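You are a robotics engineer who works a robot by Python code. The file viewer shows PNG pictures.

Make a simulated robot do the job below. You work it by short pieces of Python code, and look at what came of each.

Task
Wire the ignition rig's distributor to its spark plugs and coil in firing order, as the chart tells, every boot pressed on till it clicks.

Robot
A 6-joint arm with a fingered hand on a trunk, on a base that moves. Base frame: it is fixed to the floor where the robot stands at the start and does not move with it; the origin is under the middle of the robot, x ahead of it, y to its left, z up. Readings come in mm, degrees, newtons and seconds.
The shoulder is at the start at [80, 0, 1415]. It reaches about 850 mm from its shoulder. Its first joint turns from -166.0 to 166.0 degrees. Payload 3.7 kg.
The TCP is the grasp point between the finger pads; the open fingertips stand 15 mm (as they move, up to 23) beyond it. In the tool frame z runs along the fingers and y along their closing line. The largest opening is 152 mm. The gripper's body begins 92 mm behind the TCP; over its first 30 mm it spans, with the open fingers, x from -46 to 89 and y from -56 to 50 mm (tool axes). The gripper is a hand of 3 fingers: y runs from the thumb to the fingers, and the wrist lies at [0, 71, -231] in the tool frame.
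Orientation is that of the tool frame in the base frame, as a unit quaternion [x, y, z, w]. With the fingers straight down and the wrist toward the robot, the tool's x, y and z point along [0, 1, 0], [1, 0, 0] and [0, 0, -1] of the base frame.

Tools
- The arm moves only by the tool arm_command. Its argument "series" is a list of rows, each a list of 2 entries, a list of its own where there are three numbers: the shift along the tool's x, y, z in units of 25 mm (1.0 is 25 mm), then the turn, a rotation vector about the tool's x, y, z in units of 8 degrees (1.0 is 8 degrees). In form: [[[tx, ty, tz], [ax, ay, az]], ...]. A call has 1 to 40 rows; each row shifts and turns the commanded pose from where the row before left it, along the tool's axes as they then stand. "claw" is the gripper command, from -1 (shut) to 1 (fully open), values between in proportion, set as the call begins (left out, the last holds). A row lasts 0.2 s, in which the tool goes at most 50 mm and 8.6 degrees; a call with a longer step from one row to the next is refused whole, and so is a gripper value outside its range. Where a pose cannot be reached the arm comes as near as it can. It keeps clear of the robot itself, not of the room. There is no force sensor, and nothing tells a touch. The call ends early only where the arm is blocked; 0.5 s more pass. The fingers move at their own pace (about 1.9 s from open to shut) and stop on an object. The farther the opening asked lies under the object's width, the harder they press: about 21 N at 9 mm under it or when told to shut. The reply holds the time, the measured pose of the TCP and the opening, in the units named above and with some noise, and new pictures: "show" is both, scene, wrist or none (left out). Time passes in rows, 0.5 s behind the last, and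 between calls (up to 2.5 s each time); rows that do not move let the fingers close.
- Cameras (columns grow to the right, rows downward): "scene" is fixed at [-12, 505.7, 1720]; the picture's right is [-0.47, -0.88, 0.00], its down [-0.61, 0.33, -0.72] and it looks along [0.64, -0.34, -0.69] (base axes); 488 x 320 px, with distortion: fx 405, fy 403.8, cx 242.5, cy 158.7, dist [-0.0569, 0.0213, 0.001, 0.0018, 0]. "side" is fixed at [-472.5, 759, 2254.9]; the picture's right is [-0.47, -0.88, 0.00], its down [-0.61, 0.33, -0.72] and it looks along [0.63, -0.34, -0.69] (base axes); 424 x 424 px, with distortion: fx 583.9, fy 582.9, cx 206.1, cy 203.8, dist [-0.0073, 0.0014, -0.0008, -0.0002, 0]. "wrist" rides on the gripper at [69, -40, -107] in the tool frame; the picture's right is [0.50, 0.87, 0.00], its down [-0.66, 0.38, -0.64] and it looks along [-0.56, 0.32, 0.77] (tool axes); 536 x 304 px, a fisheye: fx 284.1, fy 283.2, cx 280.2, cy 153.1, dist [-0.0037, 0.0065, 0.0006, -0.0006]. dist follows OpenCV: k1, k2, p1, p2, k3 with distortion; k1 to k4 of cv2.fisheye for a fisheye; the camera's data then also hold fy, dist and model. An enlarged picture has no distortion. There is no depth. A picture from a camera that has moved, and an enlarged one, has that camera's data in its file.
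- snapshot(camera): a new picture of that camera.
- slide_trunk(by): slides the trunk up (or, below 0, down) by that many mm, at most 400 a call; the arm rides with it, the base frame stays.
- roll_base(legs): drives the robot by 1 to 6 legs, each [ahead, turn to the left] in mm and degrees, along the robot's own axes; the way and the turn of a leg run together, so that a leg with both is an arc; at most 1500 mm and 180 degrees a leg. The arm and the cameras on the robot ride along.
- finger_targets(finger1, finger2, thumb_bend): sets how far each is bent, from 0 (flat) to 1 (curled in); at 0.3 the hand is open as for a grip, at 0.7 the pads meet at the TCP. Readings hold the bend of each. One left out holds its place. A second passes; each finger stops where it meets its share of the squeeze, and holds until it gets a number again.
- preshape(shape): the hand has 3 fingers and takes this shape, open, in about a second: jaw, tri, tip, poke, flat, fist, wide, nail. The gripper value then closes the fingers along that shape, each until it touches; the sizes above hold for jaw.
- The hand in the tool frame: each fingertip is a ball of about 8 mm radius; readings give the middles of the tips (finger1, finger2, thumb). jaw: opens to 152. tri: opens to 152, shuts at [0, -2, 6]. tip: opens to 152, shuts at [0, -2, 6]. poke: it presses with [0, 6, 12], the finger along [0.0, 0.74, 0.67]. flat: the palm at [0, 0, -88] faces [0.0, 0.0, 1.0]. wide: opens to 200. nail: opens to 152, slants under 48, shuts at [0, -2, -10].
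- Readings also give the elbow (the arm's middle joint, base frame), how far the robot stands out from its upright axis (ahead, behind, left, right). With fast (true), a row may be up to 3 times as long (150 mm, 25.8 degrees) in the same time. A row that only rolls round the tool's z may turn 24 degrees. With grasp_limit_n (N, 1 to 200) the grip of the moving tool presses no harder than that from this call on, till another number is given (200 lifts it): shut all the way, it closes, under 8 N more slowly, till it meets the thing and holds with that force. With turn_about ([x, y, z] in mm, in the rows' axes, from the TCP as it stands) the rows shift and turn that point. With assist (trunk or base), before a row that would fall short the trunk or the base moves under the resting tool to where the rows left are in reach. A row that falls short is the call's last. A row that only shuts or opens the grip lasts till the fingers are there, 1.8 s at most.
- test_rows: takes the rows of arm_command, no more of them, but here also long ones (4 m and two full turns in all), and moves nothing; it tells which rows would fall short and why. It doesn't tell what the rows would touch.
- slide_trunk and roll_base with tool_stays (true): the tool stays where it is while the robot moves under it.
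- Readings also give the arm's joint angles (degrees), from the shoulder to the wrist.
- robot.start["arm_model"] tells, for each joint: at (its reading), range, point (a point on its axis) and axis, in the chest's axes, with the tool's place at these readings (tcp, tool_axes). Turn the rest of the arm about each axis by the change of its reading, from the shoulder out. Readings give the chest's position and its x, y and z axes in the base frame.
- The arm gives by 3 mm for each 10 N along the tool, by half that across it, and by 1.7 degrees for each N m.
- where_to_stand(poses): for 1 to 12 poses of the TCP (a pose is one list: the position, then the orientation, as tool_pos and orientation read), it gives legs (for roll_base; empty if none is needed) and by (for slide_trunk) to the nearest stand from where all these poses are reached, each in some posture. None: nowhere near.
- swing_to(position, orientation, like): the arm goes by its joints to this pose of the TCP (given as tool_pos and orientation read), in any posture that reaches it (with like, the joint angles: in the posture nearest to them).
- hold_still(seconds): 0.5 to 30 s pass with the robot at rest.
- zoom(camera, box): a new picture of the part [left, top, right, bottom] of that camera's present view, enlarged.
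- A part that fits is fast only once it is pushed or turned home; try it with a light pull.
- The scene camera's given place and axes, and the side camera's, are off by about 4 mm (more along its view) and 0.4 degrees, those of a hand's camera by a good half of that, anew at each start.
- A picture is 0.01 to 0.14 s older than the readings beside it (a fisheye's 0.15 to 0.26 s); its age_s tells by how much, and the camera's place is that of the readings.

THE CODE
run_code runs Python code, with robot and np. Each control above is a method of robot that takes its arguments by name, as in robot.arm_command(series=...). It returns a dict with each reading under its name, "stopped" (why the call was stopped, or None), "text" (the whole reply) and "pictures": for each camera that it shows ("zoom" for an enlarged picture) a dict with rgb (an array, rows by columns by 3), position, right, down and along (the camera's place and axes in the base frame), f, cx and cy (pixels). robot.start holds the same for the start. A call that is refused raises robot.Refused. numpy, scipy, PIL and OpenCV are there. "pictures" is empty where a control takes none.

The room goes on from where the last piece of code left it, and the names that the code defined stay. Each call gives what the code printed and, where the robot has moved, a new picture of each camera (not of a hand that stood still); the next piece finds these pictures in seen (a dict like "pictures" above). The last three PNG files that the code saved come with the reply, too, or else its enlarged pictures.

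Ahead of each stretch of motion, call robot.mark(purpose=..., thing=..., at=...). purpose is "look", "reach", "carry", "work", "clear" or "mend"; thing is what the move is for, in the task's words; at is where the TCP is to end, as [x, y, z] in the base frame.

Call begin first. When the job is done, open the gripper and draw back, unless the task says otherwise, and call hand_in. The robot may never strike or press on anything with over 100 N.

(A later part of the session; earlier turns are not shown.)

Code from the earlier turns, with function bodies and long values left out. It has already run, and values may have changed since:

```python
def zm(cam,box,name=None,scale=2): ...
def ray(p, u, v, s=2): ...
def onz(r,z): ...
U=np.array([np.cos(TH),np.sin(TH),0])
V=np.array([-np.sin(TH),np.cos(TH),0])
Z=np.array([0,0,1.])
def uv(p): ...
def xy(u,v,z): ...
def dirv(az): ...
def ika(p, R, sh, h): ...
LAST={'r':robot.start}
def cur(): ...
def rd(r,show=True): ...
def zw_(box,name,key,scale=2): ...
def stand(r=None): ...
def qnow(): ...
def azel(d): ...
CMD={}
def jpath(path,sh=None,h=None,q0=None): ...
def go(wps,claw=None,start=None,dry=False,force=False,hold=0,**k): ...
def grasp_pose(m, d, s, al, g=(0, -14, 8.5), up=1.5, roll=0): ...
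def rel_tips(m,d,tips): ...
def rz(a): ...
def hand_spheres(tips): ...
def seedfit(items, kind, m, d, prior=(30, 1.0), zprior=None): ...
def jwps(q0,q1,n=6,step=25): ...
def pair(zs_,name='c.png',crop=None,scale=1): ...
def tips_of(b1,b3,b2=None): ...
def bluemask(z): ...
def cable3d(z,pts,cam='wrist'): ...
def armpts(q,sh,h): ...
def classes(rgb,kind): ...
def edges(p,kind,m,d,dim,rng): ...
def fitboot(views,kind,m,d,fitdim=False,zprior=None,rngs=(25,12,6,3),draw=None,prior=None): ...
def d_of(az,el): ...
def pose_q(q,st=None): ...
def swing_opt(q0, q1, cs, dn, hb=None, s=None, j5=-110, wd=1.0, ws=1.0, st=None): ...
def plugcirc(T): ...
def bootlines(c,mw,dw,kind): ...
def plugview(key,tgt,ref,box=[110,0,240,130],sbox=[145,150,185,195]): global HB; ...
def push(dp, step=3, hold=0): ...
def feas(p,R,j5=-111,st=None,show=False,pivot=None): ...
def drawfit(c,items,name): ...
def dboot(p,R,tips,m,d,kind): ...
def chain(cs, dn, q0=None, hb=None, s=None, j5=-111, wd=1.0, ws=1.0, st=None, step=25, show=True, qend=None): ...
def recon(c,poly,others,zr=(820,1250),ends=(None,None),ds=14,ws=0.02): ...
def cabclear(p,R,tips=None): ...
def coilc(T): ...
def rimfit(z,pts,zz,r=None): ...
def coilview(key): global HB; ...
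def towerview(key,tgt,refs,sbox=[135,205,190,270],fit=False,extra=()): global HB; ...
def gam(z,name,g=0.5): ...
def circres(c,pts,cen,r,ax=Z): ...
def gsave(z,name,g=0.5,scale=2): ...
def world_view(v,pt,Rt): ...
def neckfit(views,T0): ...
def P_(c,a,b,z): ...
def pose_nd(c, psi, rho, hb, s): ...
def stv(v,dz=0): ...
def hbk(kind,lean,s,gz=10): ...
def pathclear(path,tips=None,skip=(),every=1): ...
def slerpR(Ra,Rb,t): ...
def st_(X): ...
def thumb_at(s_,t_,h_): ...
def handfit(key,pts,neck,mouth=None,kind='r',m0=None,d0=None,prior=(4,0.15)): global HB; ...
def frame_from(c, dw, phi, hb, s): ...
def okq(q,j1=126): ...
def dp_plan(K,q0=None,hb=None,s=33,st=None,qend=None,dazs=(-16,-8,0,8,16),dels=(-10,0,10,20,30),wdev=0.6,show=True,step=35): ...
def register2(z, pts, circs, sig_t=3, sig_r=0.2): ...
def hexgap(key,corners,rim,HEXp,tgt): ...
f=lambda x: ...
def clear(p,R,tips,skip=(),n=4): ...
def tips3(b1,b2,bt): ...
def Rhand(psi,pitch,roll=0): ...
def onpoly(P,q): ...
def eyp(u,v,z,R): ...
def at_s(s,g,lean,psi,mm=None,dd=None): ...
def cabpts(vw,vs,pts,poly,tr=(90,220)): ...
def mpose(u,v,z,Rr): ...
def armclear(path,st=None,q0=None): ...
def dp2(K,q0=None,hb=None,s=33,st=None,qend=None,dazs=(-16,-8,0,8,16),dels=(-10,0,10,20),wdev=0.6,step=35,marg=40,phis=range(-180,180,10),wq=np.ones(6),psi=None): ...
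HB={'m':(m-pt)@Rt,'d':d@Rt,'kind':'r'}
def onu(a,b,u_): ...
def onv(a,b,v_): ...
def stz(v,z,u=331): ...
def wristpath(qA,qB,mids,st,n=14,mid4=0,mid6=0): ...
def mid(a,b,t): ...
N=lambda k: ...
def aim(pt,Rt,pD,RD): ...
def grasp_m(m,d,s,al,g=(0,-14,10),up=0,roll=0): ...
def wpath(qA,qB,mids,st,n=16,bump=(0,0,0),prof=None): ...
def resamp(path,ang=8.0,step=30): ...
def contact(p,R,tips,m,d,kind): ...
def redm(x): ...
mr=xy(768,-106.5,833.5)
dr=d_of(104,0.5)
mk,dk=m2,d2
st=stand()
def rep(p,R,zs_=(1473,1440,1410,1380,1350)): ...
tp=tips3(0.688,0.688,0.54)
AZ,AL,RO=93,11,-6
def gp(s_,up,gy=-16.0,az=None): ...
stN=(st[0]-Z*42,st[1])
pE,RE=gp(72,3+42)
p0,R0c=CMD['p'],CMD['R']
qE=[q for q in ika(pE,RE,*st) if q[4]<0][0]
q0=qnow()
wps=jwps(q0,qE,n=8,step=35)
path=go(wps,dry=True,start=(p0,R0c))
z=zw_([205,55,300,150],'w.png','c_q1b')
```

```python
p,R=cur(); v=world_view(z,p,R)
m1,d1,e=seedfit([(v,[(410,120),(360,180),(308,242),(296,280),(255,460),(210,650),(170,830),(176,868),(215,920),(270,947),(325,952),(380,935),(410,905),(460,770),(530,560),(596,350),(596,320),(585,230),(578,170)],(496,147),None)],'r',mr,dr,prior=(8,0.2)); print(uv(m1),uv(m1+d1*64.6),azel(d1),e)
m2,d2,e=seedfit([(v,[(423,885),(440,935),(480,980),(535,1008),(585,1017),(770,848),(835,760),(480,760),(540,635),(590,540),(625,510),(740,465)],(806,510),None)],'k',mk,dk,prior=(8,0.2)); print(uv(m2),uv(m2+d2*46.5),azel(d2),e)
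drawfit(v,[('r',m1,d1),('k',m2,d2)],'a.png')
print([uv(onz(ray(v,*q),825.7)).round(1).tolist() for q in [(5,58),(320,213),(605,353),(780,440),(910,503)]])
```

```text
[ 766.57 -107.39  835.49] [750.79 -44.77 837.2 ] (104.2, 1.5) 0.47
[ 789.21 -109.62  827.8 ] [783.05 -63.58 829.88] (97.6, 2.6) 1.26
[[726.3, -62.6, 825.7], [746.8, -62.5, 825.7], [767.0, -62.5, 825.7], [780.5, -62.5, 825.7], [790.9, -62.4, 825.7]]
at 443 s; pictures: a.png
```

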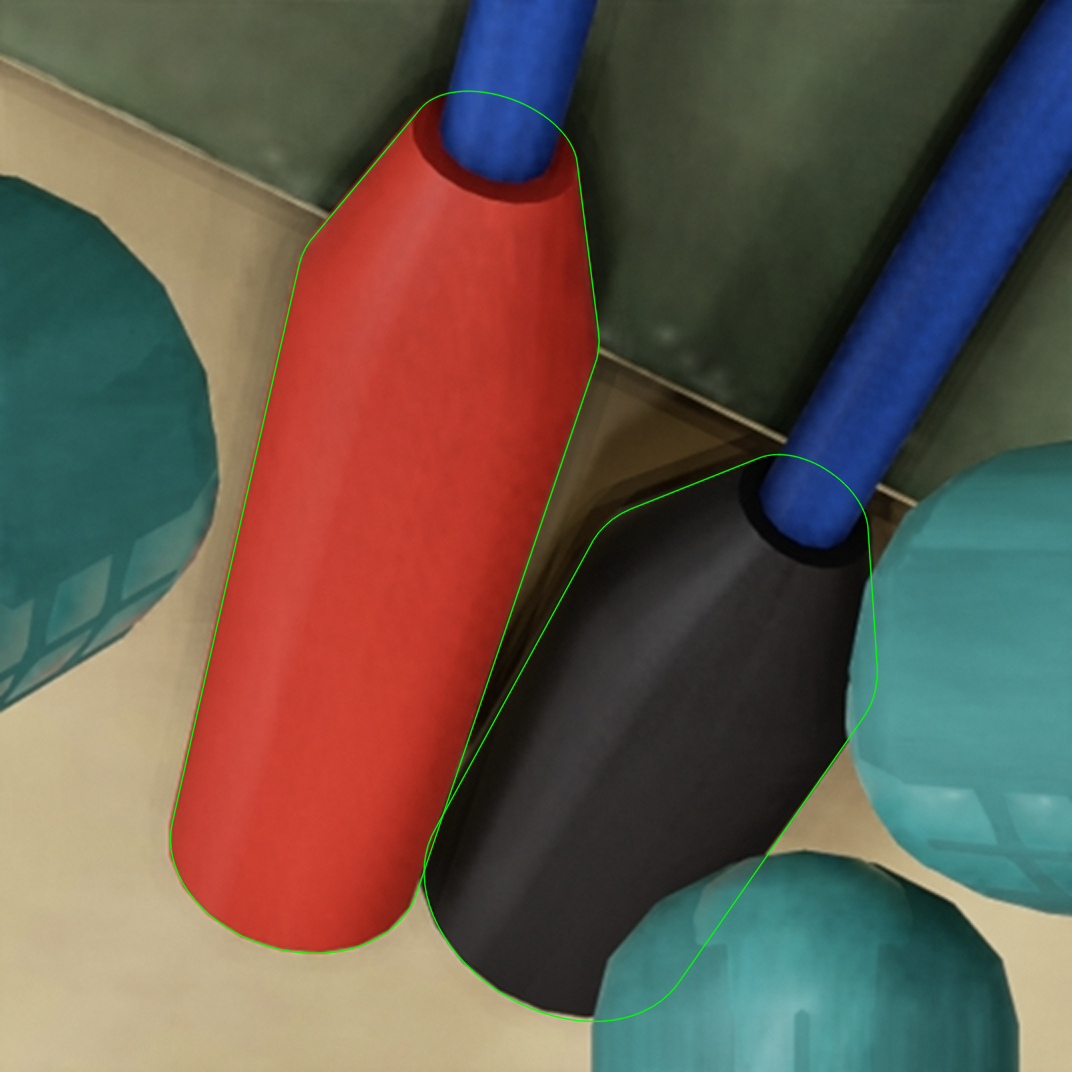

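```python
mr,dr=m1,d1
mk,dk,e=seedfit([(v,[(423,885),(440,935),(480,980),(535,1008),(585,1017),(770,848),(835,760)],(806,510),None)],'k',m2,d2,prior=(8,0.2),zprior=(831.7,0.3,0.03)); print(uv(mk),azel(dk))
tp=LAST['r']['fingertips']
for dz in (42,45):
    pp=p-Z*dz; print(dz,[uv(pp+R@np.array(t)).round(1).tolist() for t in tp],clear(pp,R,tp,n=4),contact(pp,R,tp,mr,dr,'r'),contact(pp,R,tp,mk,dk,'k'))
r=rd(robot.slide_trunk(by=-44)); CMD['p']=CMD['p']-Z*44
z=zw_([200,60,340,200],'w.png','c_q2')
```

```text
[ 787.68 -106.9   829.86] (97.6, 4.3)
42 [[771.9, -26.2, 844.1], [772.9, -45.9, 848.2], [729.3, -37.4, 841.8]] {'board': 8.8, 'table': 14.8, 'block': 19.7, 'can': 20.3} (np.float64(7.0), 18, 53, [-151, -27]) (np.float64(11.5), 19, 34, [-71, -37])
45 [[771.9, -26.2, 841.1], [772.9, -45.9, 845.2], [729.3, -37.4, 838.8]] {'board': 5.8, 'table': 11.8, 'can': 19.4, 'block': 19.7} (np.float64(5.7), 18, 53, [-151, -21]) (np.float64(9.8), 19, 34, [-71, -32])
t 444.5 stop None pos [732.1, 224.1, 849.3] uv [764.85 -34.47 849.3 ] q [75.1, 40.1, 0.0, 33.3, -1.0, -108.7, 17.5] bend [0.68, 0.68, 0.54] tips [[9.7, 5.8, 6.3], [-10.4, 6.1, 6.1], [0.7, -37.4, 5.7]] w 30.3 chest [390.8, -78.5, 1430.4] base [390.9, -80.9, 111.0]
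at 445 s; pictures: scene, wrist, side, w.png
```

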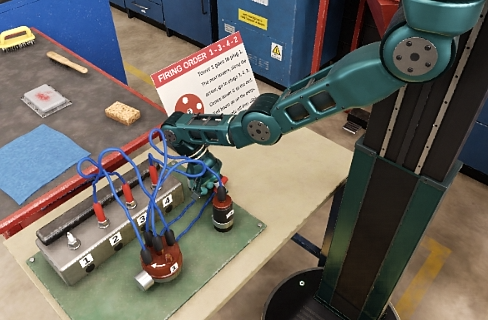

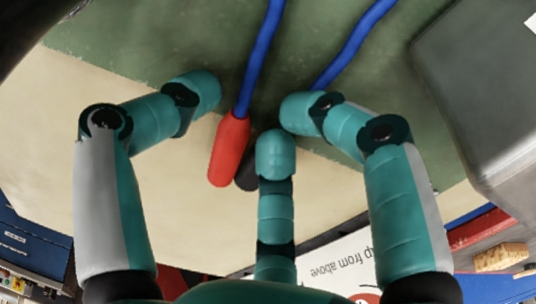

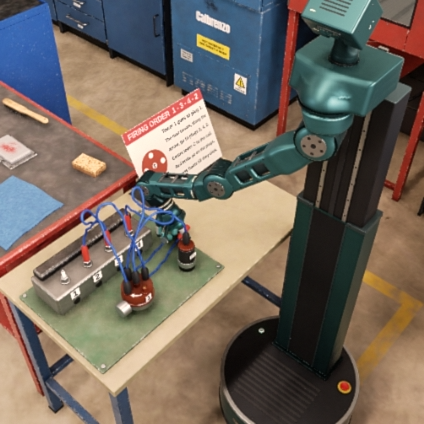

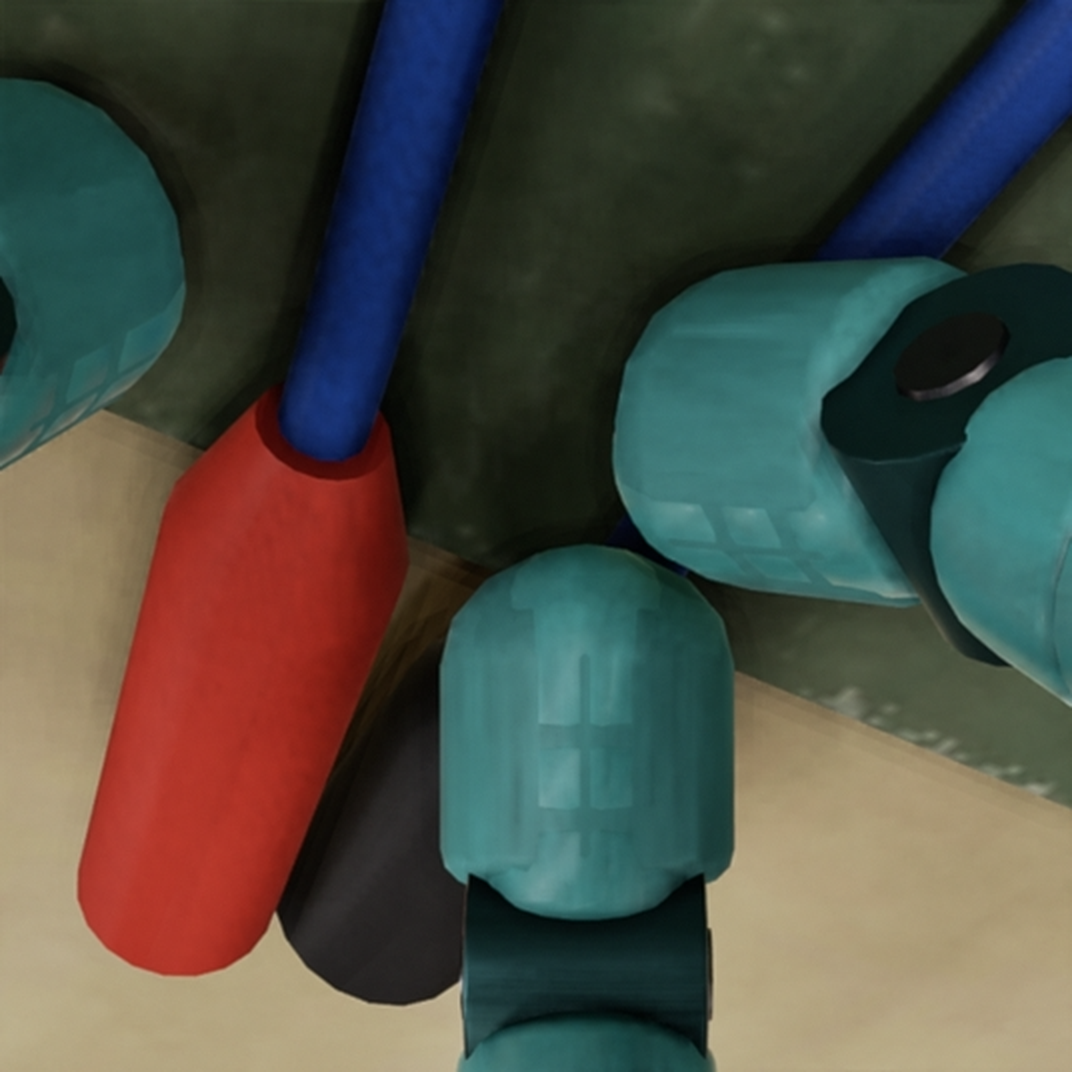

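```python
p,R=cur(); v=world_view(z,p,R)
m1,d1,e=seedfit([(v,[(255,402),(215,440),(176,485),(163,520),(125,680),(80,880),(84,915),(115,955),(160,974),(200,975),(245,955),(268,925),(320,795),(385,630),(408,560),(403,505),(391,430)],(323,428),None)],'r',mr,dr,prior=(8,0.2)); print(uv(m1),uv(m1+d1*64.6),azel(d1),e)
drawfit(v,[('r',m1,d1),('k',mk,dk)],'a.png')
mr,dr=m1,d1
for s_,up,gy in ((62,0,-13.5),(52,0,-14),(42,0,-15),(34,0,-15.5)):
    pp,RR=gp(s_,up,gy); print(s_,uv(pp-p).round(1),[uv(pp+RR@np.array(t)).round(1).tolist() for t in tp],clear(pp,RR,tp,n=3),contact(pp,RR,tp,mr,dr,'r'),contact(pp,RR,tp,mk,dk,'k'))
```

```text
[ 764.86 -107.34  834.69] [749.43 -44.62 835.48] (103.8, 0.7) 0.45
62 [ -2.6 -10.   -2.2] [[768.4, -35.8, 839.7], [769.3, -55.5, 843.8], [725.8, -46.8, 837.5]] {'board': 4.5, 'table': 10.5, 'can': 11.8} (np.float64(1.1), 18, 49, [-166, -27]) (np.float64(3.5), 19, 34, [-51, -38])
52 [  0.3 -19.7  -2.3] [[771.3, -45.5, 839.7], [772.2, -65.2, 843.7], [728.6, -56.5, 837.4]] {'board': 4.4, 'can': 10.4, 'table': 10.4} (np.float64(1.6), 18, 39, [-166, -26]) (np.float64(-2.6), 19, 34, [-30, -54])
42 [  3.7 -29.4  -2.3] [[774.7, -55.2, 839.6], [775.6, -74.9, 843.7], [732.0, -66.1, 837.4]] {'board': 5.8, 'table': 10.4, 'can': 11.2} (np.float64(2.5), 18, 29, [-166, -25]) (np.float64(-6.1), 18, 34, [14, -55])
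34 [  6.1 -37.1  -2.3] [[777.1, -62.9, 839.6], [778.0, -82.6, 843.6], [734.4, -73.9, 837.4]] {'board': 6.9, 'table': 10.4, 'can': 12.7} (np.float64(3.0), 18, 21, [-166, -25]) (np.float64(-6.3), 18, 26, [15, -61])
at 445 s; pictures: a.png
```

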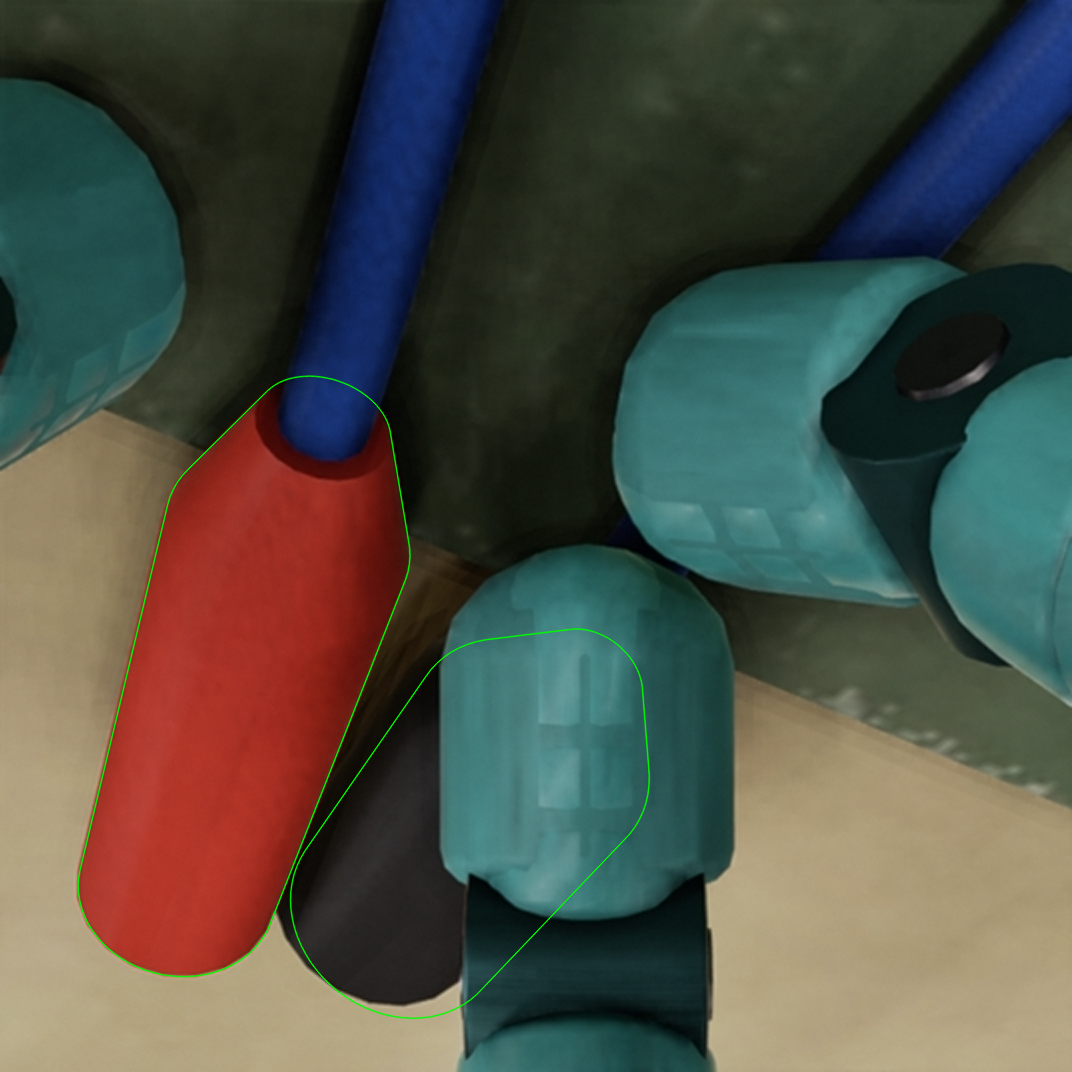

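```python
c0=CMD['p'].copy(); D=lambda a,b,c:U*a+V*b+Z*c
go([(c0+D(-2.2,-10,-1.6),CMD['R'],8),(c0+D(0.6,-19.7,-1.8),CMD['R'],7),(c0+D(4.4,-29.4,-2.2),CMD['R'],7),(c0+D(7.3,-37.5,-2.5),CMD['R'],7)],start=(CMD['p'],CMD['R']),smooth=False)
z=zw_([190,40,350,200],'w.png','c_q3')
```

```text
rows 6 nan 0 min [  75.   40.   28.   -3. -107.   13.] max [  80.   42.   32.   -1. -105.   18.] end [  80.   42.   28.   -3. -105.   13.] maxstep 3.0
t 446.1 stop None pos [753.0, 190.7, 848.4] uv [773.34 -72.94 848.4 ] q [79.6, 39.4, 0.0, 34.4, -3.7, -108.9, 12.9] bend [0.69, 0.68, 0.54] tips [[9.7, 5.8, 6.3], [-10.4, 6.1, 6.1], [0.7, -37.4, 5.7]] w 29.9 chest [391.1, -78.3, 1430.4] base [390.9, -80.9, 111.0]
   err uv [0.75, -1.58, 3.85] rot(tool) [-0.16, 0.18, -0.25]
at 446 s; pictures: scene, wrist, side, w.png
```

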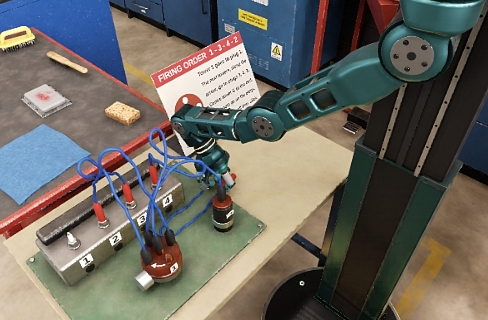

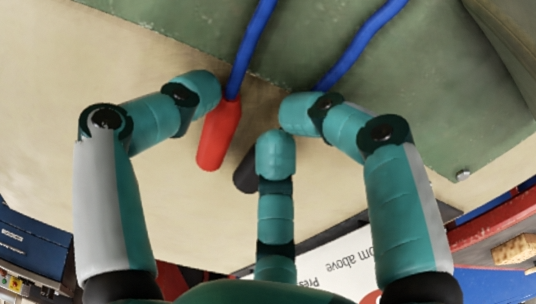

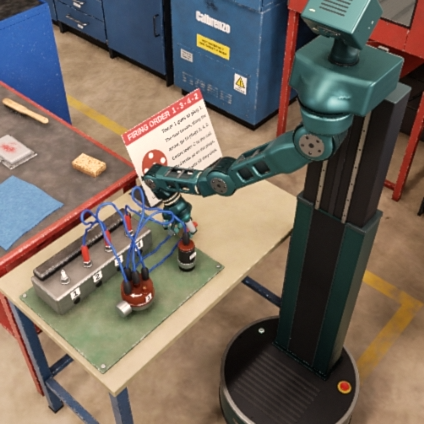

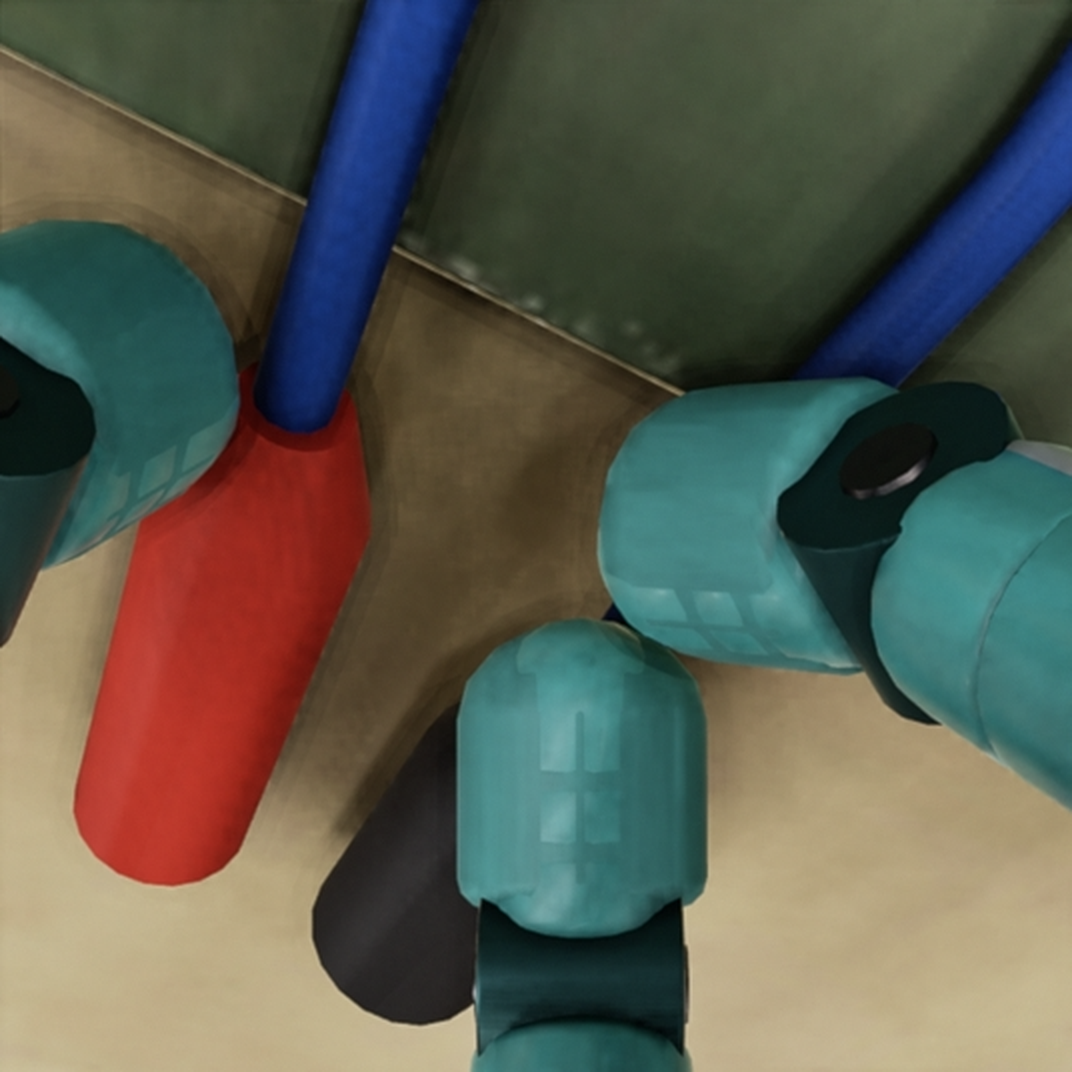

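```python
p,R=cur(); v=world_view(z,p,R)
m1,d1,e=seedfit([(v,[(140,525),(115,635),(76,795),(78,832),(110,870),(155,885),(200,880),(235,855),(290,730),(350,585),(370,525),(364,460),(357,410)],(296,404),None)],'r',mr-V*30-Z*5,dr,prior=(15,0.2)); print(uv(m1),uv(m1+d1*64.6),azel(d1),e)
m2,d2,e=seedfit([(v,[(450,712),(390,790),(320,890),(313,925),(325,970),(370,1012),(420,1024),(465,1007)],None,None)],'k',mk-V*25,dk,prior=(15,0.2),zprior=(831.5,0.3,0.03)); print(uv(m2),uv(m2+d2*46.5),azel(d2),e)
drawfit(v,[('r',m1,d1),('k',m2,d2)],'a.png')
print([uv(p+R@np.array(t)).round(1).tolist() for t in tp])
print([uv(onz(ray(v,*q),826)).round(1).tolist() for q in [(5,48),(300,203),(400,250),(680,392)]])
zs=zm('scene',[185,150,255,220],'s.png')
```

```text
[ 761.9  -139.67  828.05] [749.18 -76.49 832.45] (101.4, 3.9) 0.45
[ 793.56 -144.27  830.62] [789.59 -97.97 832.22] (94.9, 2.0) 0.69
[[779.5, -64.2, 841.0], [780.5, -83.9, 845.0], [736.8, -75.4, 838.7]]
[[720.8, -63.8, 826.0], [743.1, -64.2, 826.0], [751.2, -63.9, 826.0], [777.1, -63.9, 826.0]]
at 446 s; pictures: a.png, s.png
```

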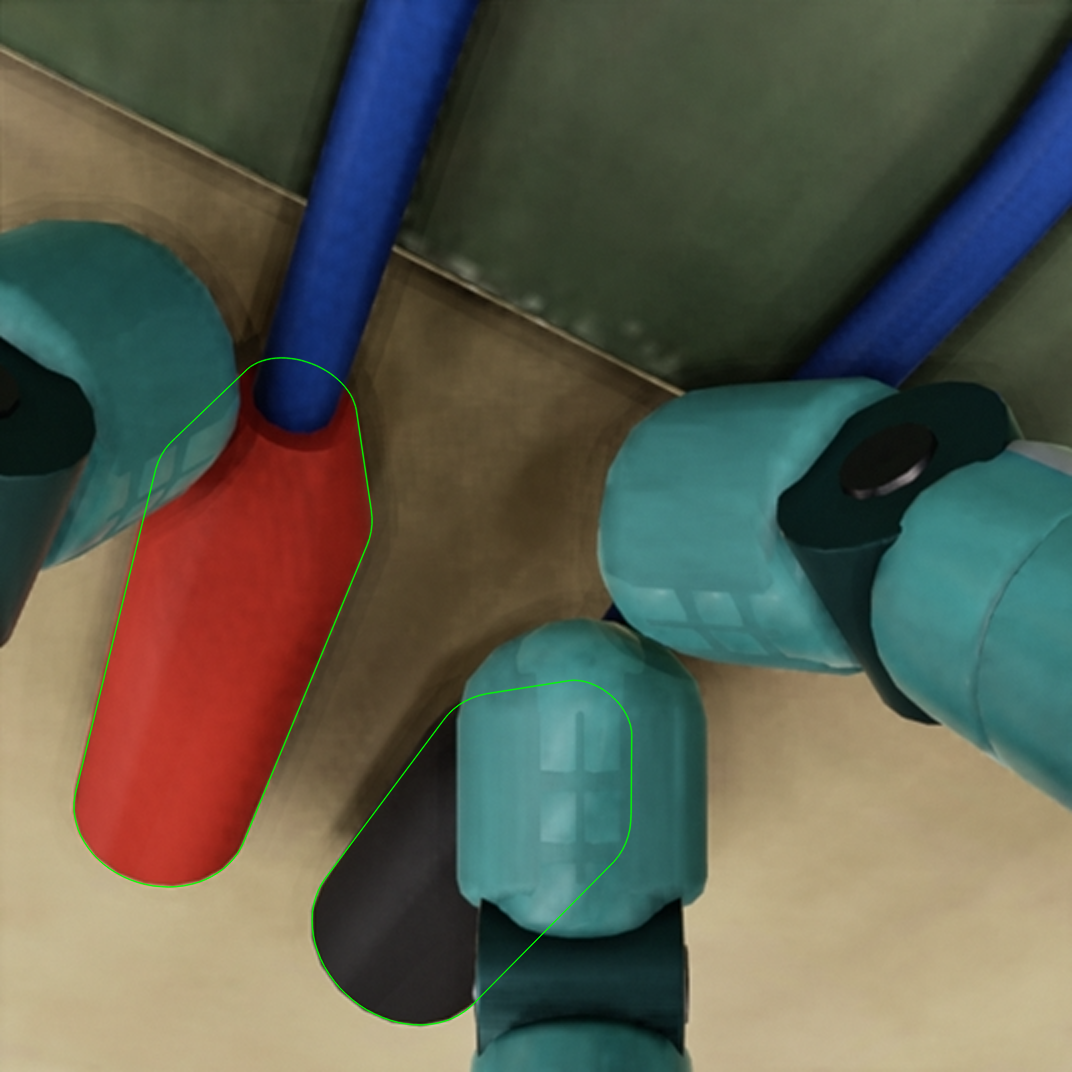

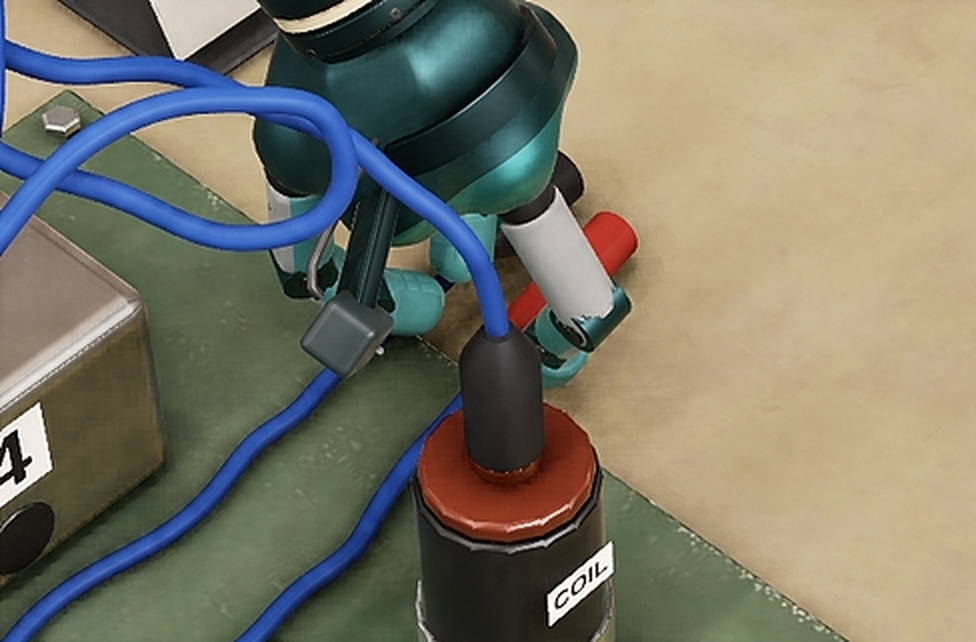

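```python
mr,dr,mk,dk=m1,d1,m2,d2; st=stand(); off=cur()[0]-CMD['p']
def gp2(s_,up,gy,az,gz=12.5,al=11,ro=-6):
    c=mr+dr*s_+Z*up; d=dirv(az); return grasp_pose(c-d*33,d,33,al,(0,gy,gz),0,ro)
W=[gp2(62,1.5,-14.5,92),gp2(52,0.5,-14,93),gp2(43,0,-13.8,95),gp2(35,0,-13.5,96)]
for pp,RR in W: print(uv(pp-cur()[0]).round(1),[q.round().astype(int).tolist() for q in ika(pp,RR,*st) if q[4]<0],[uv(pp+RR@np.array(t)).round(1).tolist() for t in tp],clear(pp,RR,tp,n=3),contact(pp,RR,tp,mr,dr,'r'),contact(pp,RR,tp,mk,dk,'k'))
```

```text
[-10.6  -3.2  -0.9] [[80, 37, 39, -3, -111, 14]] [[769.1, -67.6, 840.1], [769.6, -87.3, 844.1], [726.2, -77.9, 837.9]] {'can': 6.7, 'board': 8.7, 'table': 10.9} (np.float64(4.3), 18, 51, [-171, -35]) (np.float64(11.2), 20, 34, [-45, -38])
[ -9.2 -12.8  -2.6] [[81, 36, 39, -4, -111, 12]] [[770.3, -77.1, 838.4], [771.2, -96.8, 842.4], [727.6, -88.1, 836.2]] {'can': 7.3, 'table': 9.2, 'board': 11.3} (np.float64(3.4), 18, 41, [-171, -33]) (np.float64(4.2), 19, 34, [-32, -35])
[ -7.7 -21.2  -3.8] [[82, 36, 40, -6, -111, 9]] [[771.5, -85.3, 837.2], [773.1, -104.9, 841.3], [729.2, -97.7, 835.0]] {'table': 8.0, 'can': 8.7, 'board': 15.0} (np.float64(3.3), 0, 52, [-170, -16]) (np.float64(-0.3), 19, 34, [-10, -40])
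[ -6.5 -28.9  -4.4] [[83, 36, 40, -7, -110, 7]] [[772.5, -92.8, 836.7], [774.5, -112.4, 840.7], [730.5, -106.0, 834.4]] {'table': 7.4, 'can': 12.4, 'board': 18.9} (np.float64(2.8), 0, 44, [-170, -16]) (np.float64(-1.6), 19, 31, [7, -41])
at 446 s; pictures: none, as the robot has not moved
```

```python
W=[gp2(62,1.5,-14.5,92),gp2(52,0.5,-14,93,12.3,ro=-5),gp2(43,0,-13.8,95,12,ro=-4),gp2(35.5,0,-13.5,96,11.8,al=10,ro=-3)]
pp,RR=W[-1]; print([q.round().astype(int).tolist() for q in ika(pp,RR,*st) if q[4]<0],contact(pp,RR,tp,mk,dk,'k'),(pp+RR@np.array([0,-25,10.9]))[2])
off=U*0.5-V*1.0+Z*2.8
go([(w[0]-off,w[1],8) for w in W],start=(CMD['p'],CMD['R']),smooth=False)
z=zw_([190,40,350,200],'w.png','c_q4')
```

```text
[[83, 42, 26, -7, -106, 6]] (np.float64(-3.4), 19, 32, [6, -38]) 830.7488199281858
rows 5 nan 0 min [  80.   38.   23.   -6. -110.    7.] max [  83.   43.   37.   -3. -104.   14.] end [  83.   43.   23.   -6. -104.    7.] maxstep 7.0
t 447.5 stop None pos [756.1, 161.3, 841.5] uv [ 766.4  -101.68  841.5 ] q [83.0, 40.6, 0.0, 30.0, -6.7, -108.1, 6.3] bend [0.69, 0.68, 0.54] tips [[9.7, 5.8, 6.3], [-10.4, 6.1, 6.1], [0.7, -37.4, 5.7]] w 29.9 chest [391.1, -78.6, 1430.4] base [390.9, -80.9, 111.0]
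   err uv [-0.6, -1.11, 1.52] rot(tool) [0.07, -0.23, -0.1]
at 448 s; pictures: scene, wrist, side, w.png
```

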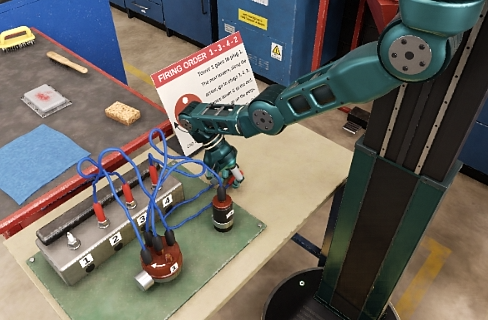

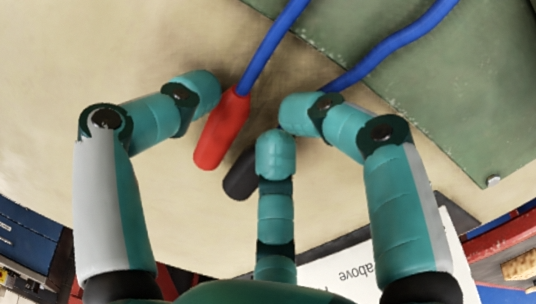

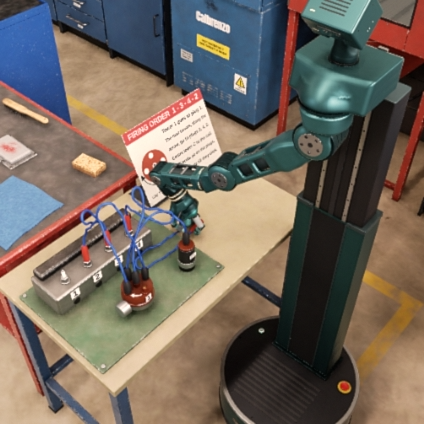

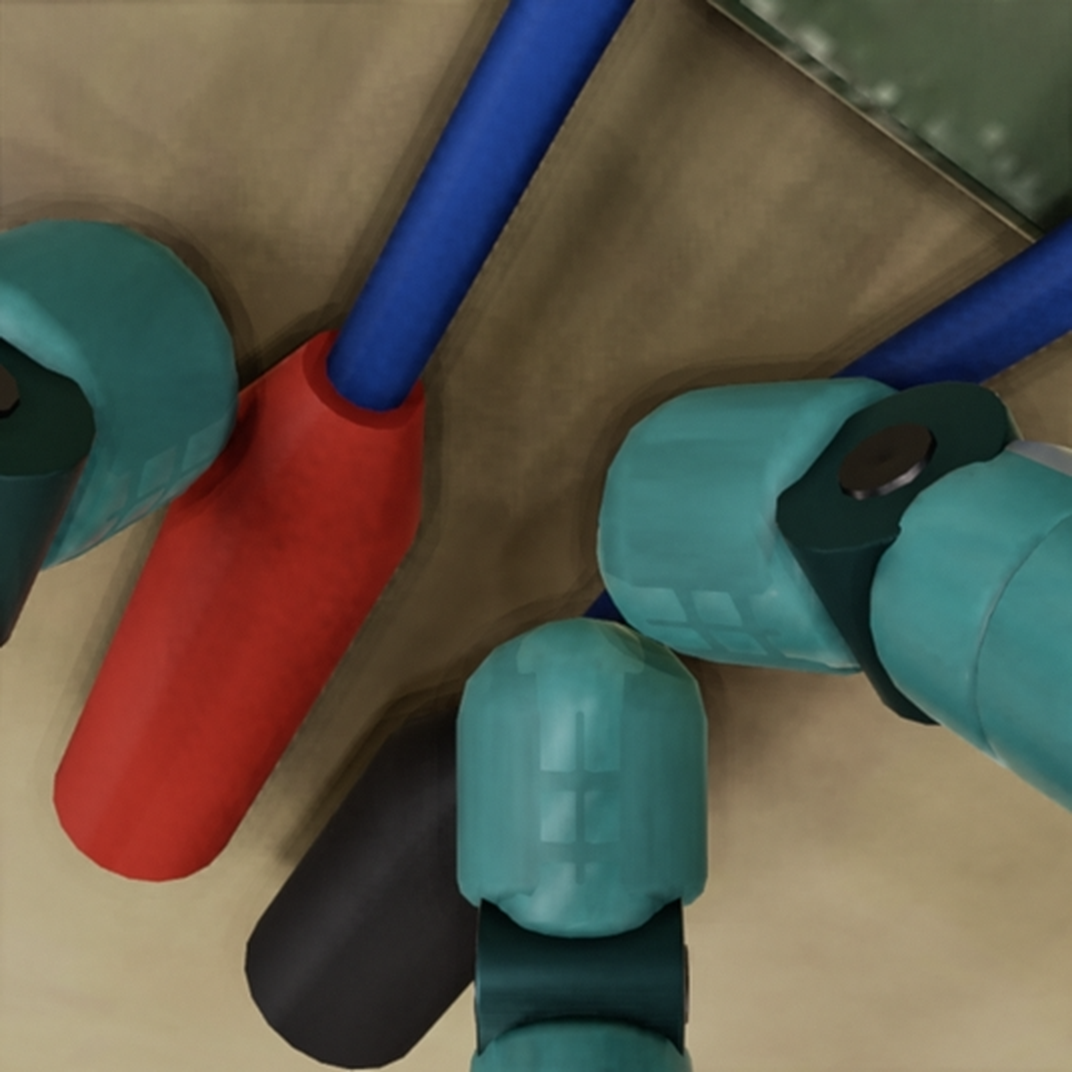

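```python
p,R=cur(); v=world_view(z,p,R)
m1,d1,e=seedfit([(v,[(165,520),(120,625),(58,780),(56,815),(85,860),(130,879),(175,880),(215,860),(280,760),(360,630),(415,540),(423,480),(425,400),(245,390),(315,337)],(365,381),None)],'r',mr-V*20,dr,prior=(15,0.2)); print(uv(m1),uv(m1+d1*64.6),azel(d1),e)
m2,d2,e=seedfit([(v,[(395,735),(330,828),(255,930),(245,965),(258,1015),(305,1058),(355,1069),(400,1057),(470,985)],None,None)],'k',mk-V*25,dk,prior=(15,0.2),zprior=(831,0.3,0.03)); print(uv(m2),uv(m2+d2*46.5),azel(d2),e)
drawfit(v,[('r',m1,d1),('k',m2,d2)],'a.png')
print([uv(p+R@np.array(t)).round(1).tolist() for t in tp],contact(p,R,tp,m1,d1,'r'),contact(p,R,tp,m2,d2,'k'))
mt=R.T@(m1-p); dt=R.T@d1; print(mt.round(1),dt.round(2),rel_tips(mt,dt,tp))
zs=zm('scene',[165,130,275,240],'s.png')
```

```text
[ 753.19 -161.02  827.01] [743.35 -97.36 831.86] (98.8, 4.3) 0.57
[ 782.4  -172.11  830.43] [ 776.92 -125.94  831.17] (96.8, 0.9) 1.11
[[771.7, -92.6, 833.9], [773.9, -112.3, 837.7], [729.6, -105.9, 833.9]] (np.float64(-1.5), 36, 53, [-12, -10]) (np.float64(4.2), 20, 34, [-88, -34])
[-54.3 -20.1  23.5] [ 0.97 -0.04 -0.25] [[65.1, 28.8, -0.4], [45.7, 28.8, -5.7], [58.4, 15.1, -3.3]]
at 448 s; pictures: a.png, s.png
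```

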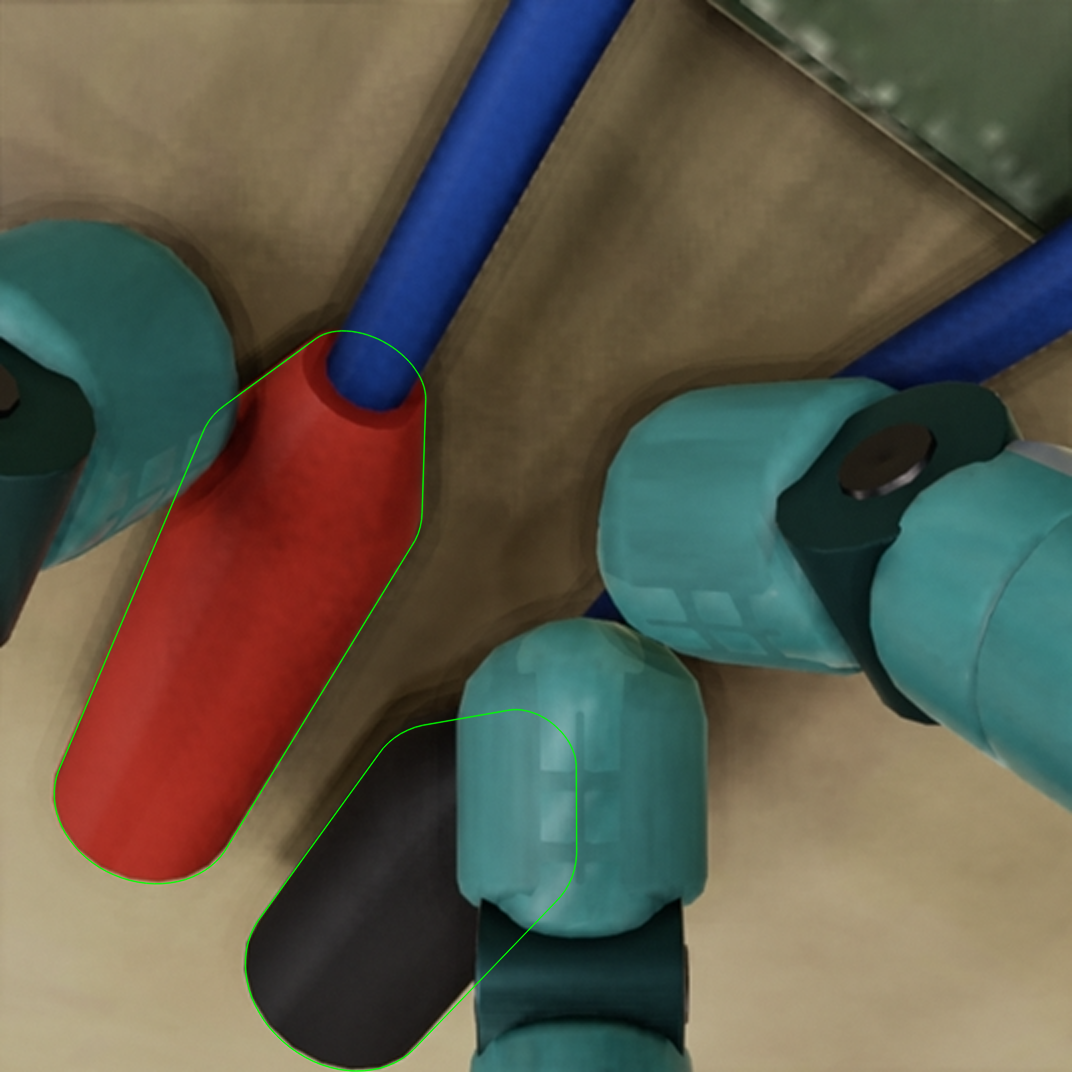

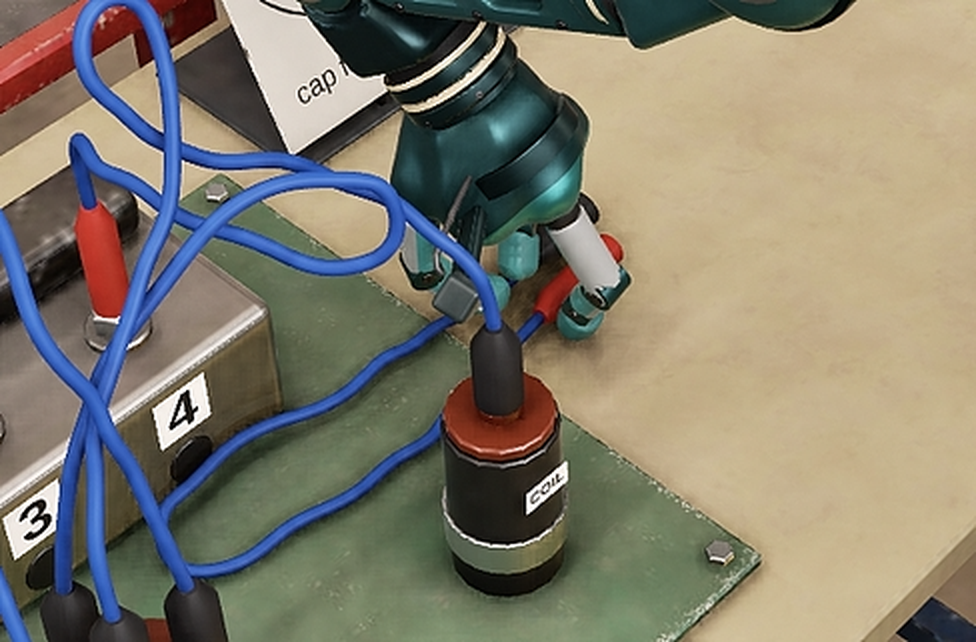

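```python
mr,dr,mk,dk=m1,d1,m2,d2
# black cable near its neck, from the wrist picture
print([uv(onz(ray(v,*q),829)).round(1).tolist() for q in [(600,610),(880,378),(1000,305),(1065,268)]])
for s_ in (44,41.5,39):
    pp,RR=gp2(s_,0,-12.8,97,11.3,al=9,ro=-3)
    print(s_,uv(pp-cur()[0]).round(1),[q.round().astype(int).tolist() for q in ika(pp,RR,*st) if q[4]<0],[uv(pp+RR@np.array(t)).round(1).tolist() for t in tp],contact(pp,RR,tp,mr,dr,'r'),(pp+RR@np.array([0,-25,10.9]))[2].round(1))
    X,r_=hand_spheres(tp); X=pp+X@RR.T; ss=np.clip((X-mk)@dk,0,70); rad=np.interp(ss,[0,34.3,46.5,46.6,70],[11.25,11.25,4.75,3.5,3.5]); g=np.linalg.norm(X-mk-np.outer(ss,dk),axis=1)-r_-rad; print('   black gap',g.min().round(1),g.argmin(),ss[g.argmin()].round())
pu,Ru=gp2(41.5,10,-12.8,97,11.3,al=9,ro=-3); print([q.round().astype(int).tolist() for q in ika(pu,Ru,*st) if q[4]<0])
```

```text
[[772.5, -108.7, 829.0], [774.8, -75.9, 829.0], [777.2, -66.0, 829.0], [778.6, -61.1, 829.0]]
44 [ -8.  -12.7   0.6] [[85, 37, 37, -8, -111, 3]] [[763.5, -105.1, 834.7], [766.0, -124.8, 838.1], [721.6, -119.1, 834.4]] (np.float64(1.5), 0, 53, [-168, -11]) 830.1
   black gap -2.4 1 70.0
41.5 [ -7.6 -15.2   0.4] [[85, 37, 37, -8, -111, 2]] [[763.9, -107.6, 834.5], [766.4, -127.3, 837.9], [722.0, -121.6, 834.3]] (np.float64(1.4), 0, 52, [-172, -11]) 829.9
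   black gap -2.8 1 70.0
39 [ -7.3 -17.7   0.3] [[86, 37, 37, -8, -111, 2]] [[764.2, -110.1, 834.3], [766.8, -129.7, 837.7], [722.4, -124.1, 834.1]] (np.float64(1.4), 0, 49, [-172, -11]) 829.7
   black gap -3.8 19 42.0
[[85, 36, 42, -8, -115, 2]]
at 448 s; pictures: none, as the robot has not moved
```

```python
for ro in (-2,-1,0,1):
    o=[]
    for up in (0,9):
        pp,RR=gp2(41.5,up,-12.8,97,11.3,al=9,ro=ro); o.append([q.round().astype(int).tolist() for q in ika(pp,RR,*st) if q[4]<0])
    pp,RR=gp2(41.5,0,-12.8,97,11.3,al=9,ro=ro)
    print(ro,o,[(pp+RR@np.array(t))[2].round(1) for t in tp[:2]+[[0,-25,10.9]]])
print(qnow(),[q.round(1) for q in ika(CMD['p'],CMD['R'],*st)][0])
```

```text
-2 [[[85, 39, 33, -8, -110, 2]], [[85, 37, 38, -8, -114, 2]]] [np.float64(834.2), np.float64(837.5), np.float64(830.1)]
-1 [[[85, 41, 27, -8, -108, 3]], [[85, 39, 34, -8, -112, 2]]] [np.float64(833.9), np.float64(837.2), np.float64(830.3)]
0 [[[85, 47, 15, -8, -102, 4]], [[85, 42, 29, -8, -111, 2]]] [np.float64(833.5), np.float64(836.9), np.float64(830.5)]
1 [[], [[85, 45, 21, -8, -107, 3]]] [np.float64(833.2), np.float64(836.6), np.float64(830.7)]
[  83.    40.6   30.    -6.7 -108.1    6.3] [  83.1   43.3   23.4   -6.4 -104.3    6.7]
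at 448 s; pictures: none, as the robot has not moved
```

```python
off=cur()[0]-CMD['p']; print(uv(off))
pG,RG=gp2(41.5,0.5,-12.8,97,11.3,al=9,ro=-2); pu,Ru=gp2(41.5,10,-13.3,97,11.3,al=9,ro=-1)
go([(CMD['p']+Z*10,Ru,6),(pu-off,Ru,9),(pG-off,RG,5)],start=(CMD['p'],CMD['R']),smooth=False)
z=zw_([190,40,350,200],'w.png','c_q5')
```

```text
[-0.6  -1.11  1.52]
rows 6 nan 0 min [  83.   40.   22.   -8. -111.    2.] max [  85.   45.   32.   -6. -104.    7.] end [  85.   40.   31.   -8. -109.    3.] maxstep 6.0
t 449.3 stop None pos [755.3, 146.1, 844.3] uv [ 760.55 -115.73  844.3 ] q [85.0, 38.0, 0.0, 35.4, -7.9, -111.4, 2.4] bend [0.68, 0.68, 0.54] tips [[9.7, 5.8, 6.3], [-10.4, 6.1, 6.1], [0.7, -37.4, 5.7]] w 30.0 chest [390.7, -78.4, 1430.4] base [390.9, -80.9, 111.0]
   err uv [0.98, 0.01, 3.59] rot(tool) [-0.11, -0.09, 0.03]
at 450 s; pictures: scene, wrist, side, w.png
```

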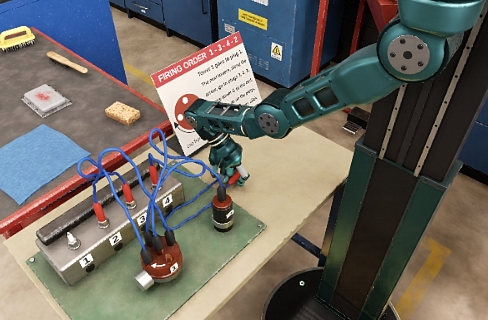

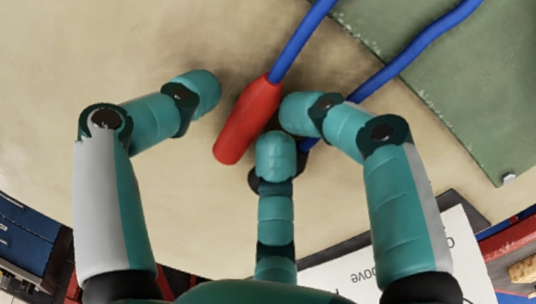

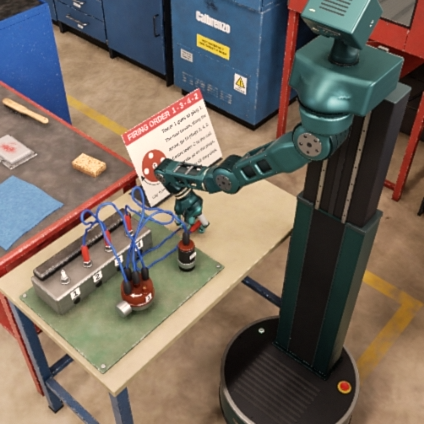

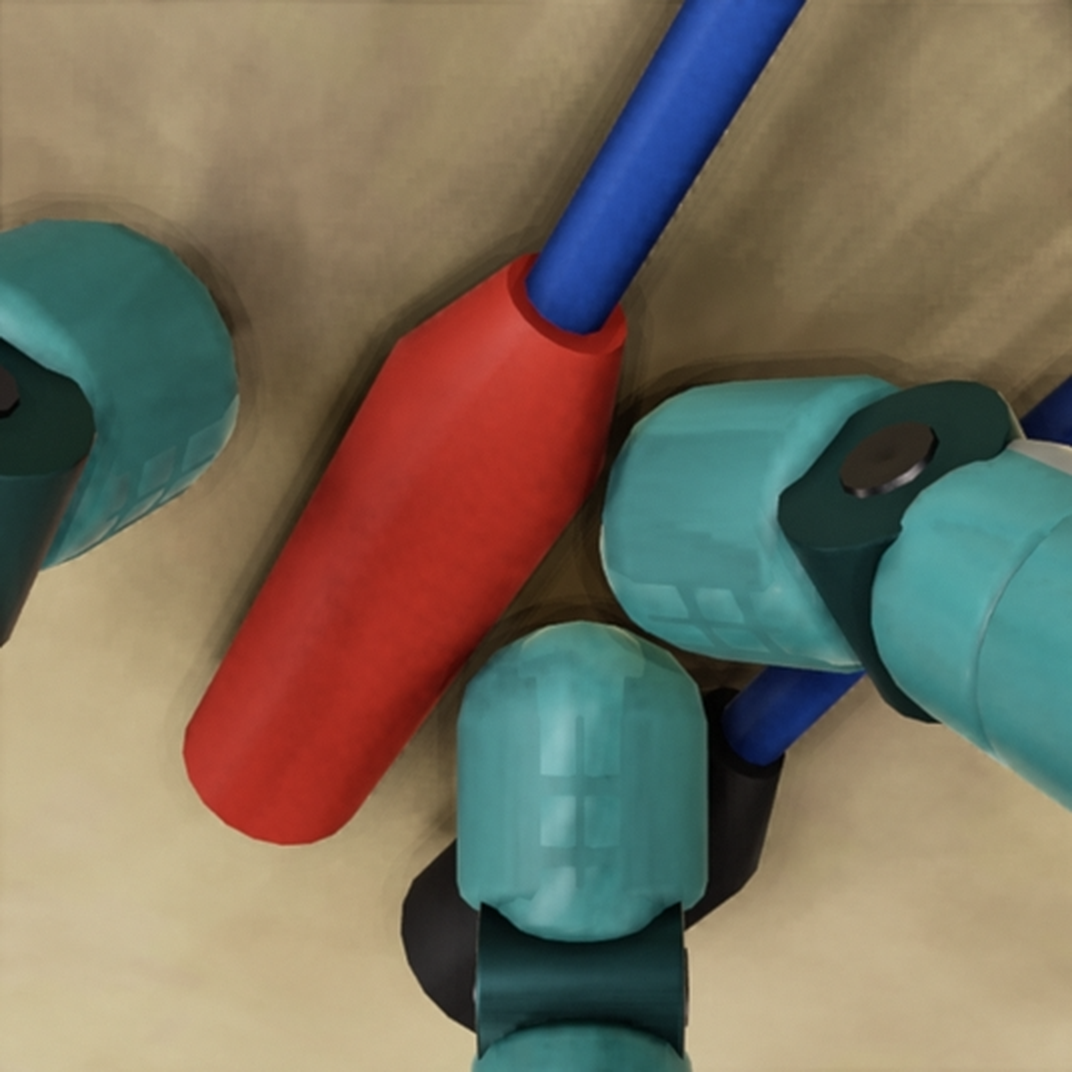

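```python
p,R=cur(); v=world_view(z,p,R)
handfit('c_q5',[(397,341),(350,430),(290,540),(230,655),(186,735),(185,770),(215,815),(260,840),(300,844),(340,826),(400,755),(490,630),(575,515),(600,460),(618,380),(450,305),(512,263)],(567,304),kind='r',m0=R.T@(mr-p),d0=R.T@dr,prior=(6,0.15))
s_=-HB['m'][0]/HB['d'][0]; print('s',s_,HB['m']+HB['d']*s_); mr=p+R@HB['m']; dr=R@HB['d']; print(uv(mr),azel(dr))
print('mouth low',mr[2]-9.15,'thumb closed z',(p+R@np.array([0,-25,10.9]))[2],'f1',(p+R@np.array(tp[0]))[2])
m2,d2,e=seedfit([(v,[(455,843),(415,880),(402,925),(415,980),(465,1025),(700,922),(745,885),(760,850),(780,780)],(742,733),None)],'k',mk,dk,prior=(15,0.2),zprior=(831,0.5,0.03)); print(uv(m2),uv(m2+d2*46.5),azel(d2),e)
```

```text
m [-42.  -11.   22.2] d [0.971, -0.03, -0.235] lean 13.6 yaw -1.7 e 0.81 [[53.4, 18.7, -3.3], [34.0, 19.9, -8.2], [46.1, 25.7, -6.0]]
s 43.206686567160574 [  0.   -12.32  12.06]
[ 755.61 -161.63  828.58] (98.9, 4.5)
mouth low 819.4283844105495 thumb closed z 832.6235587046923 f1 836.7661937959602
[ 788.78 -172.64  829.54] [ 785.8  -126.31  832.06] (93.7, 3.1) 0.83
at 450 s; pictures: a.png
```

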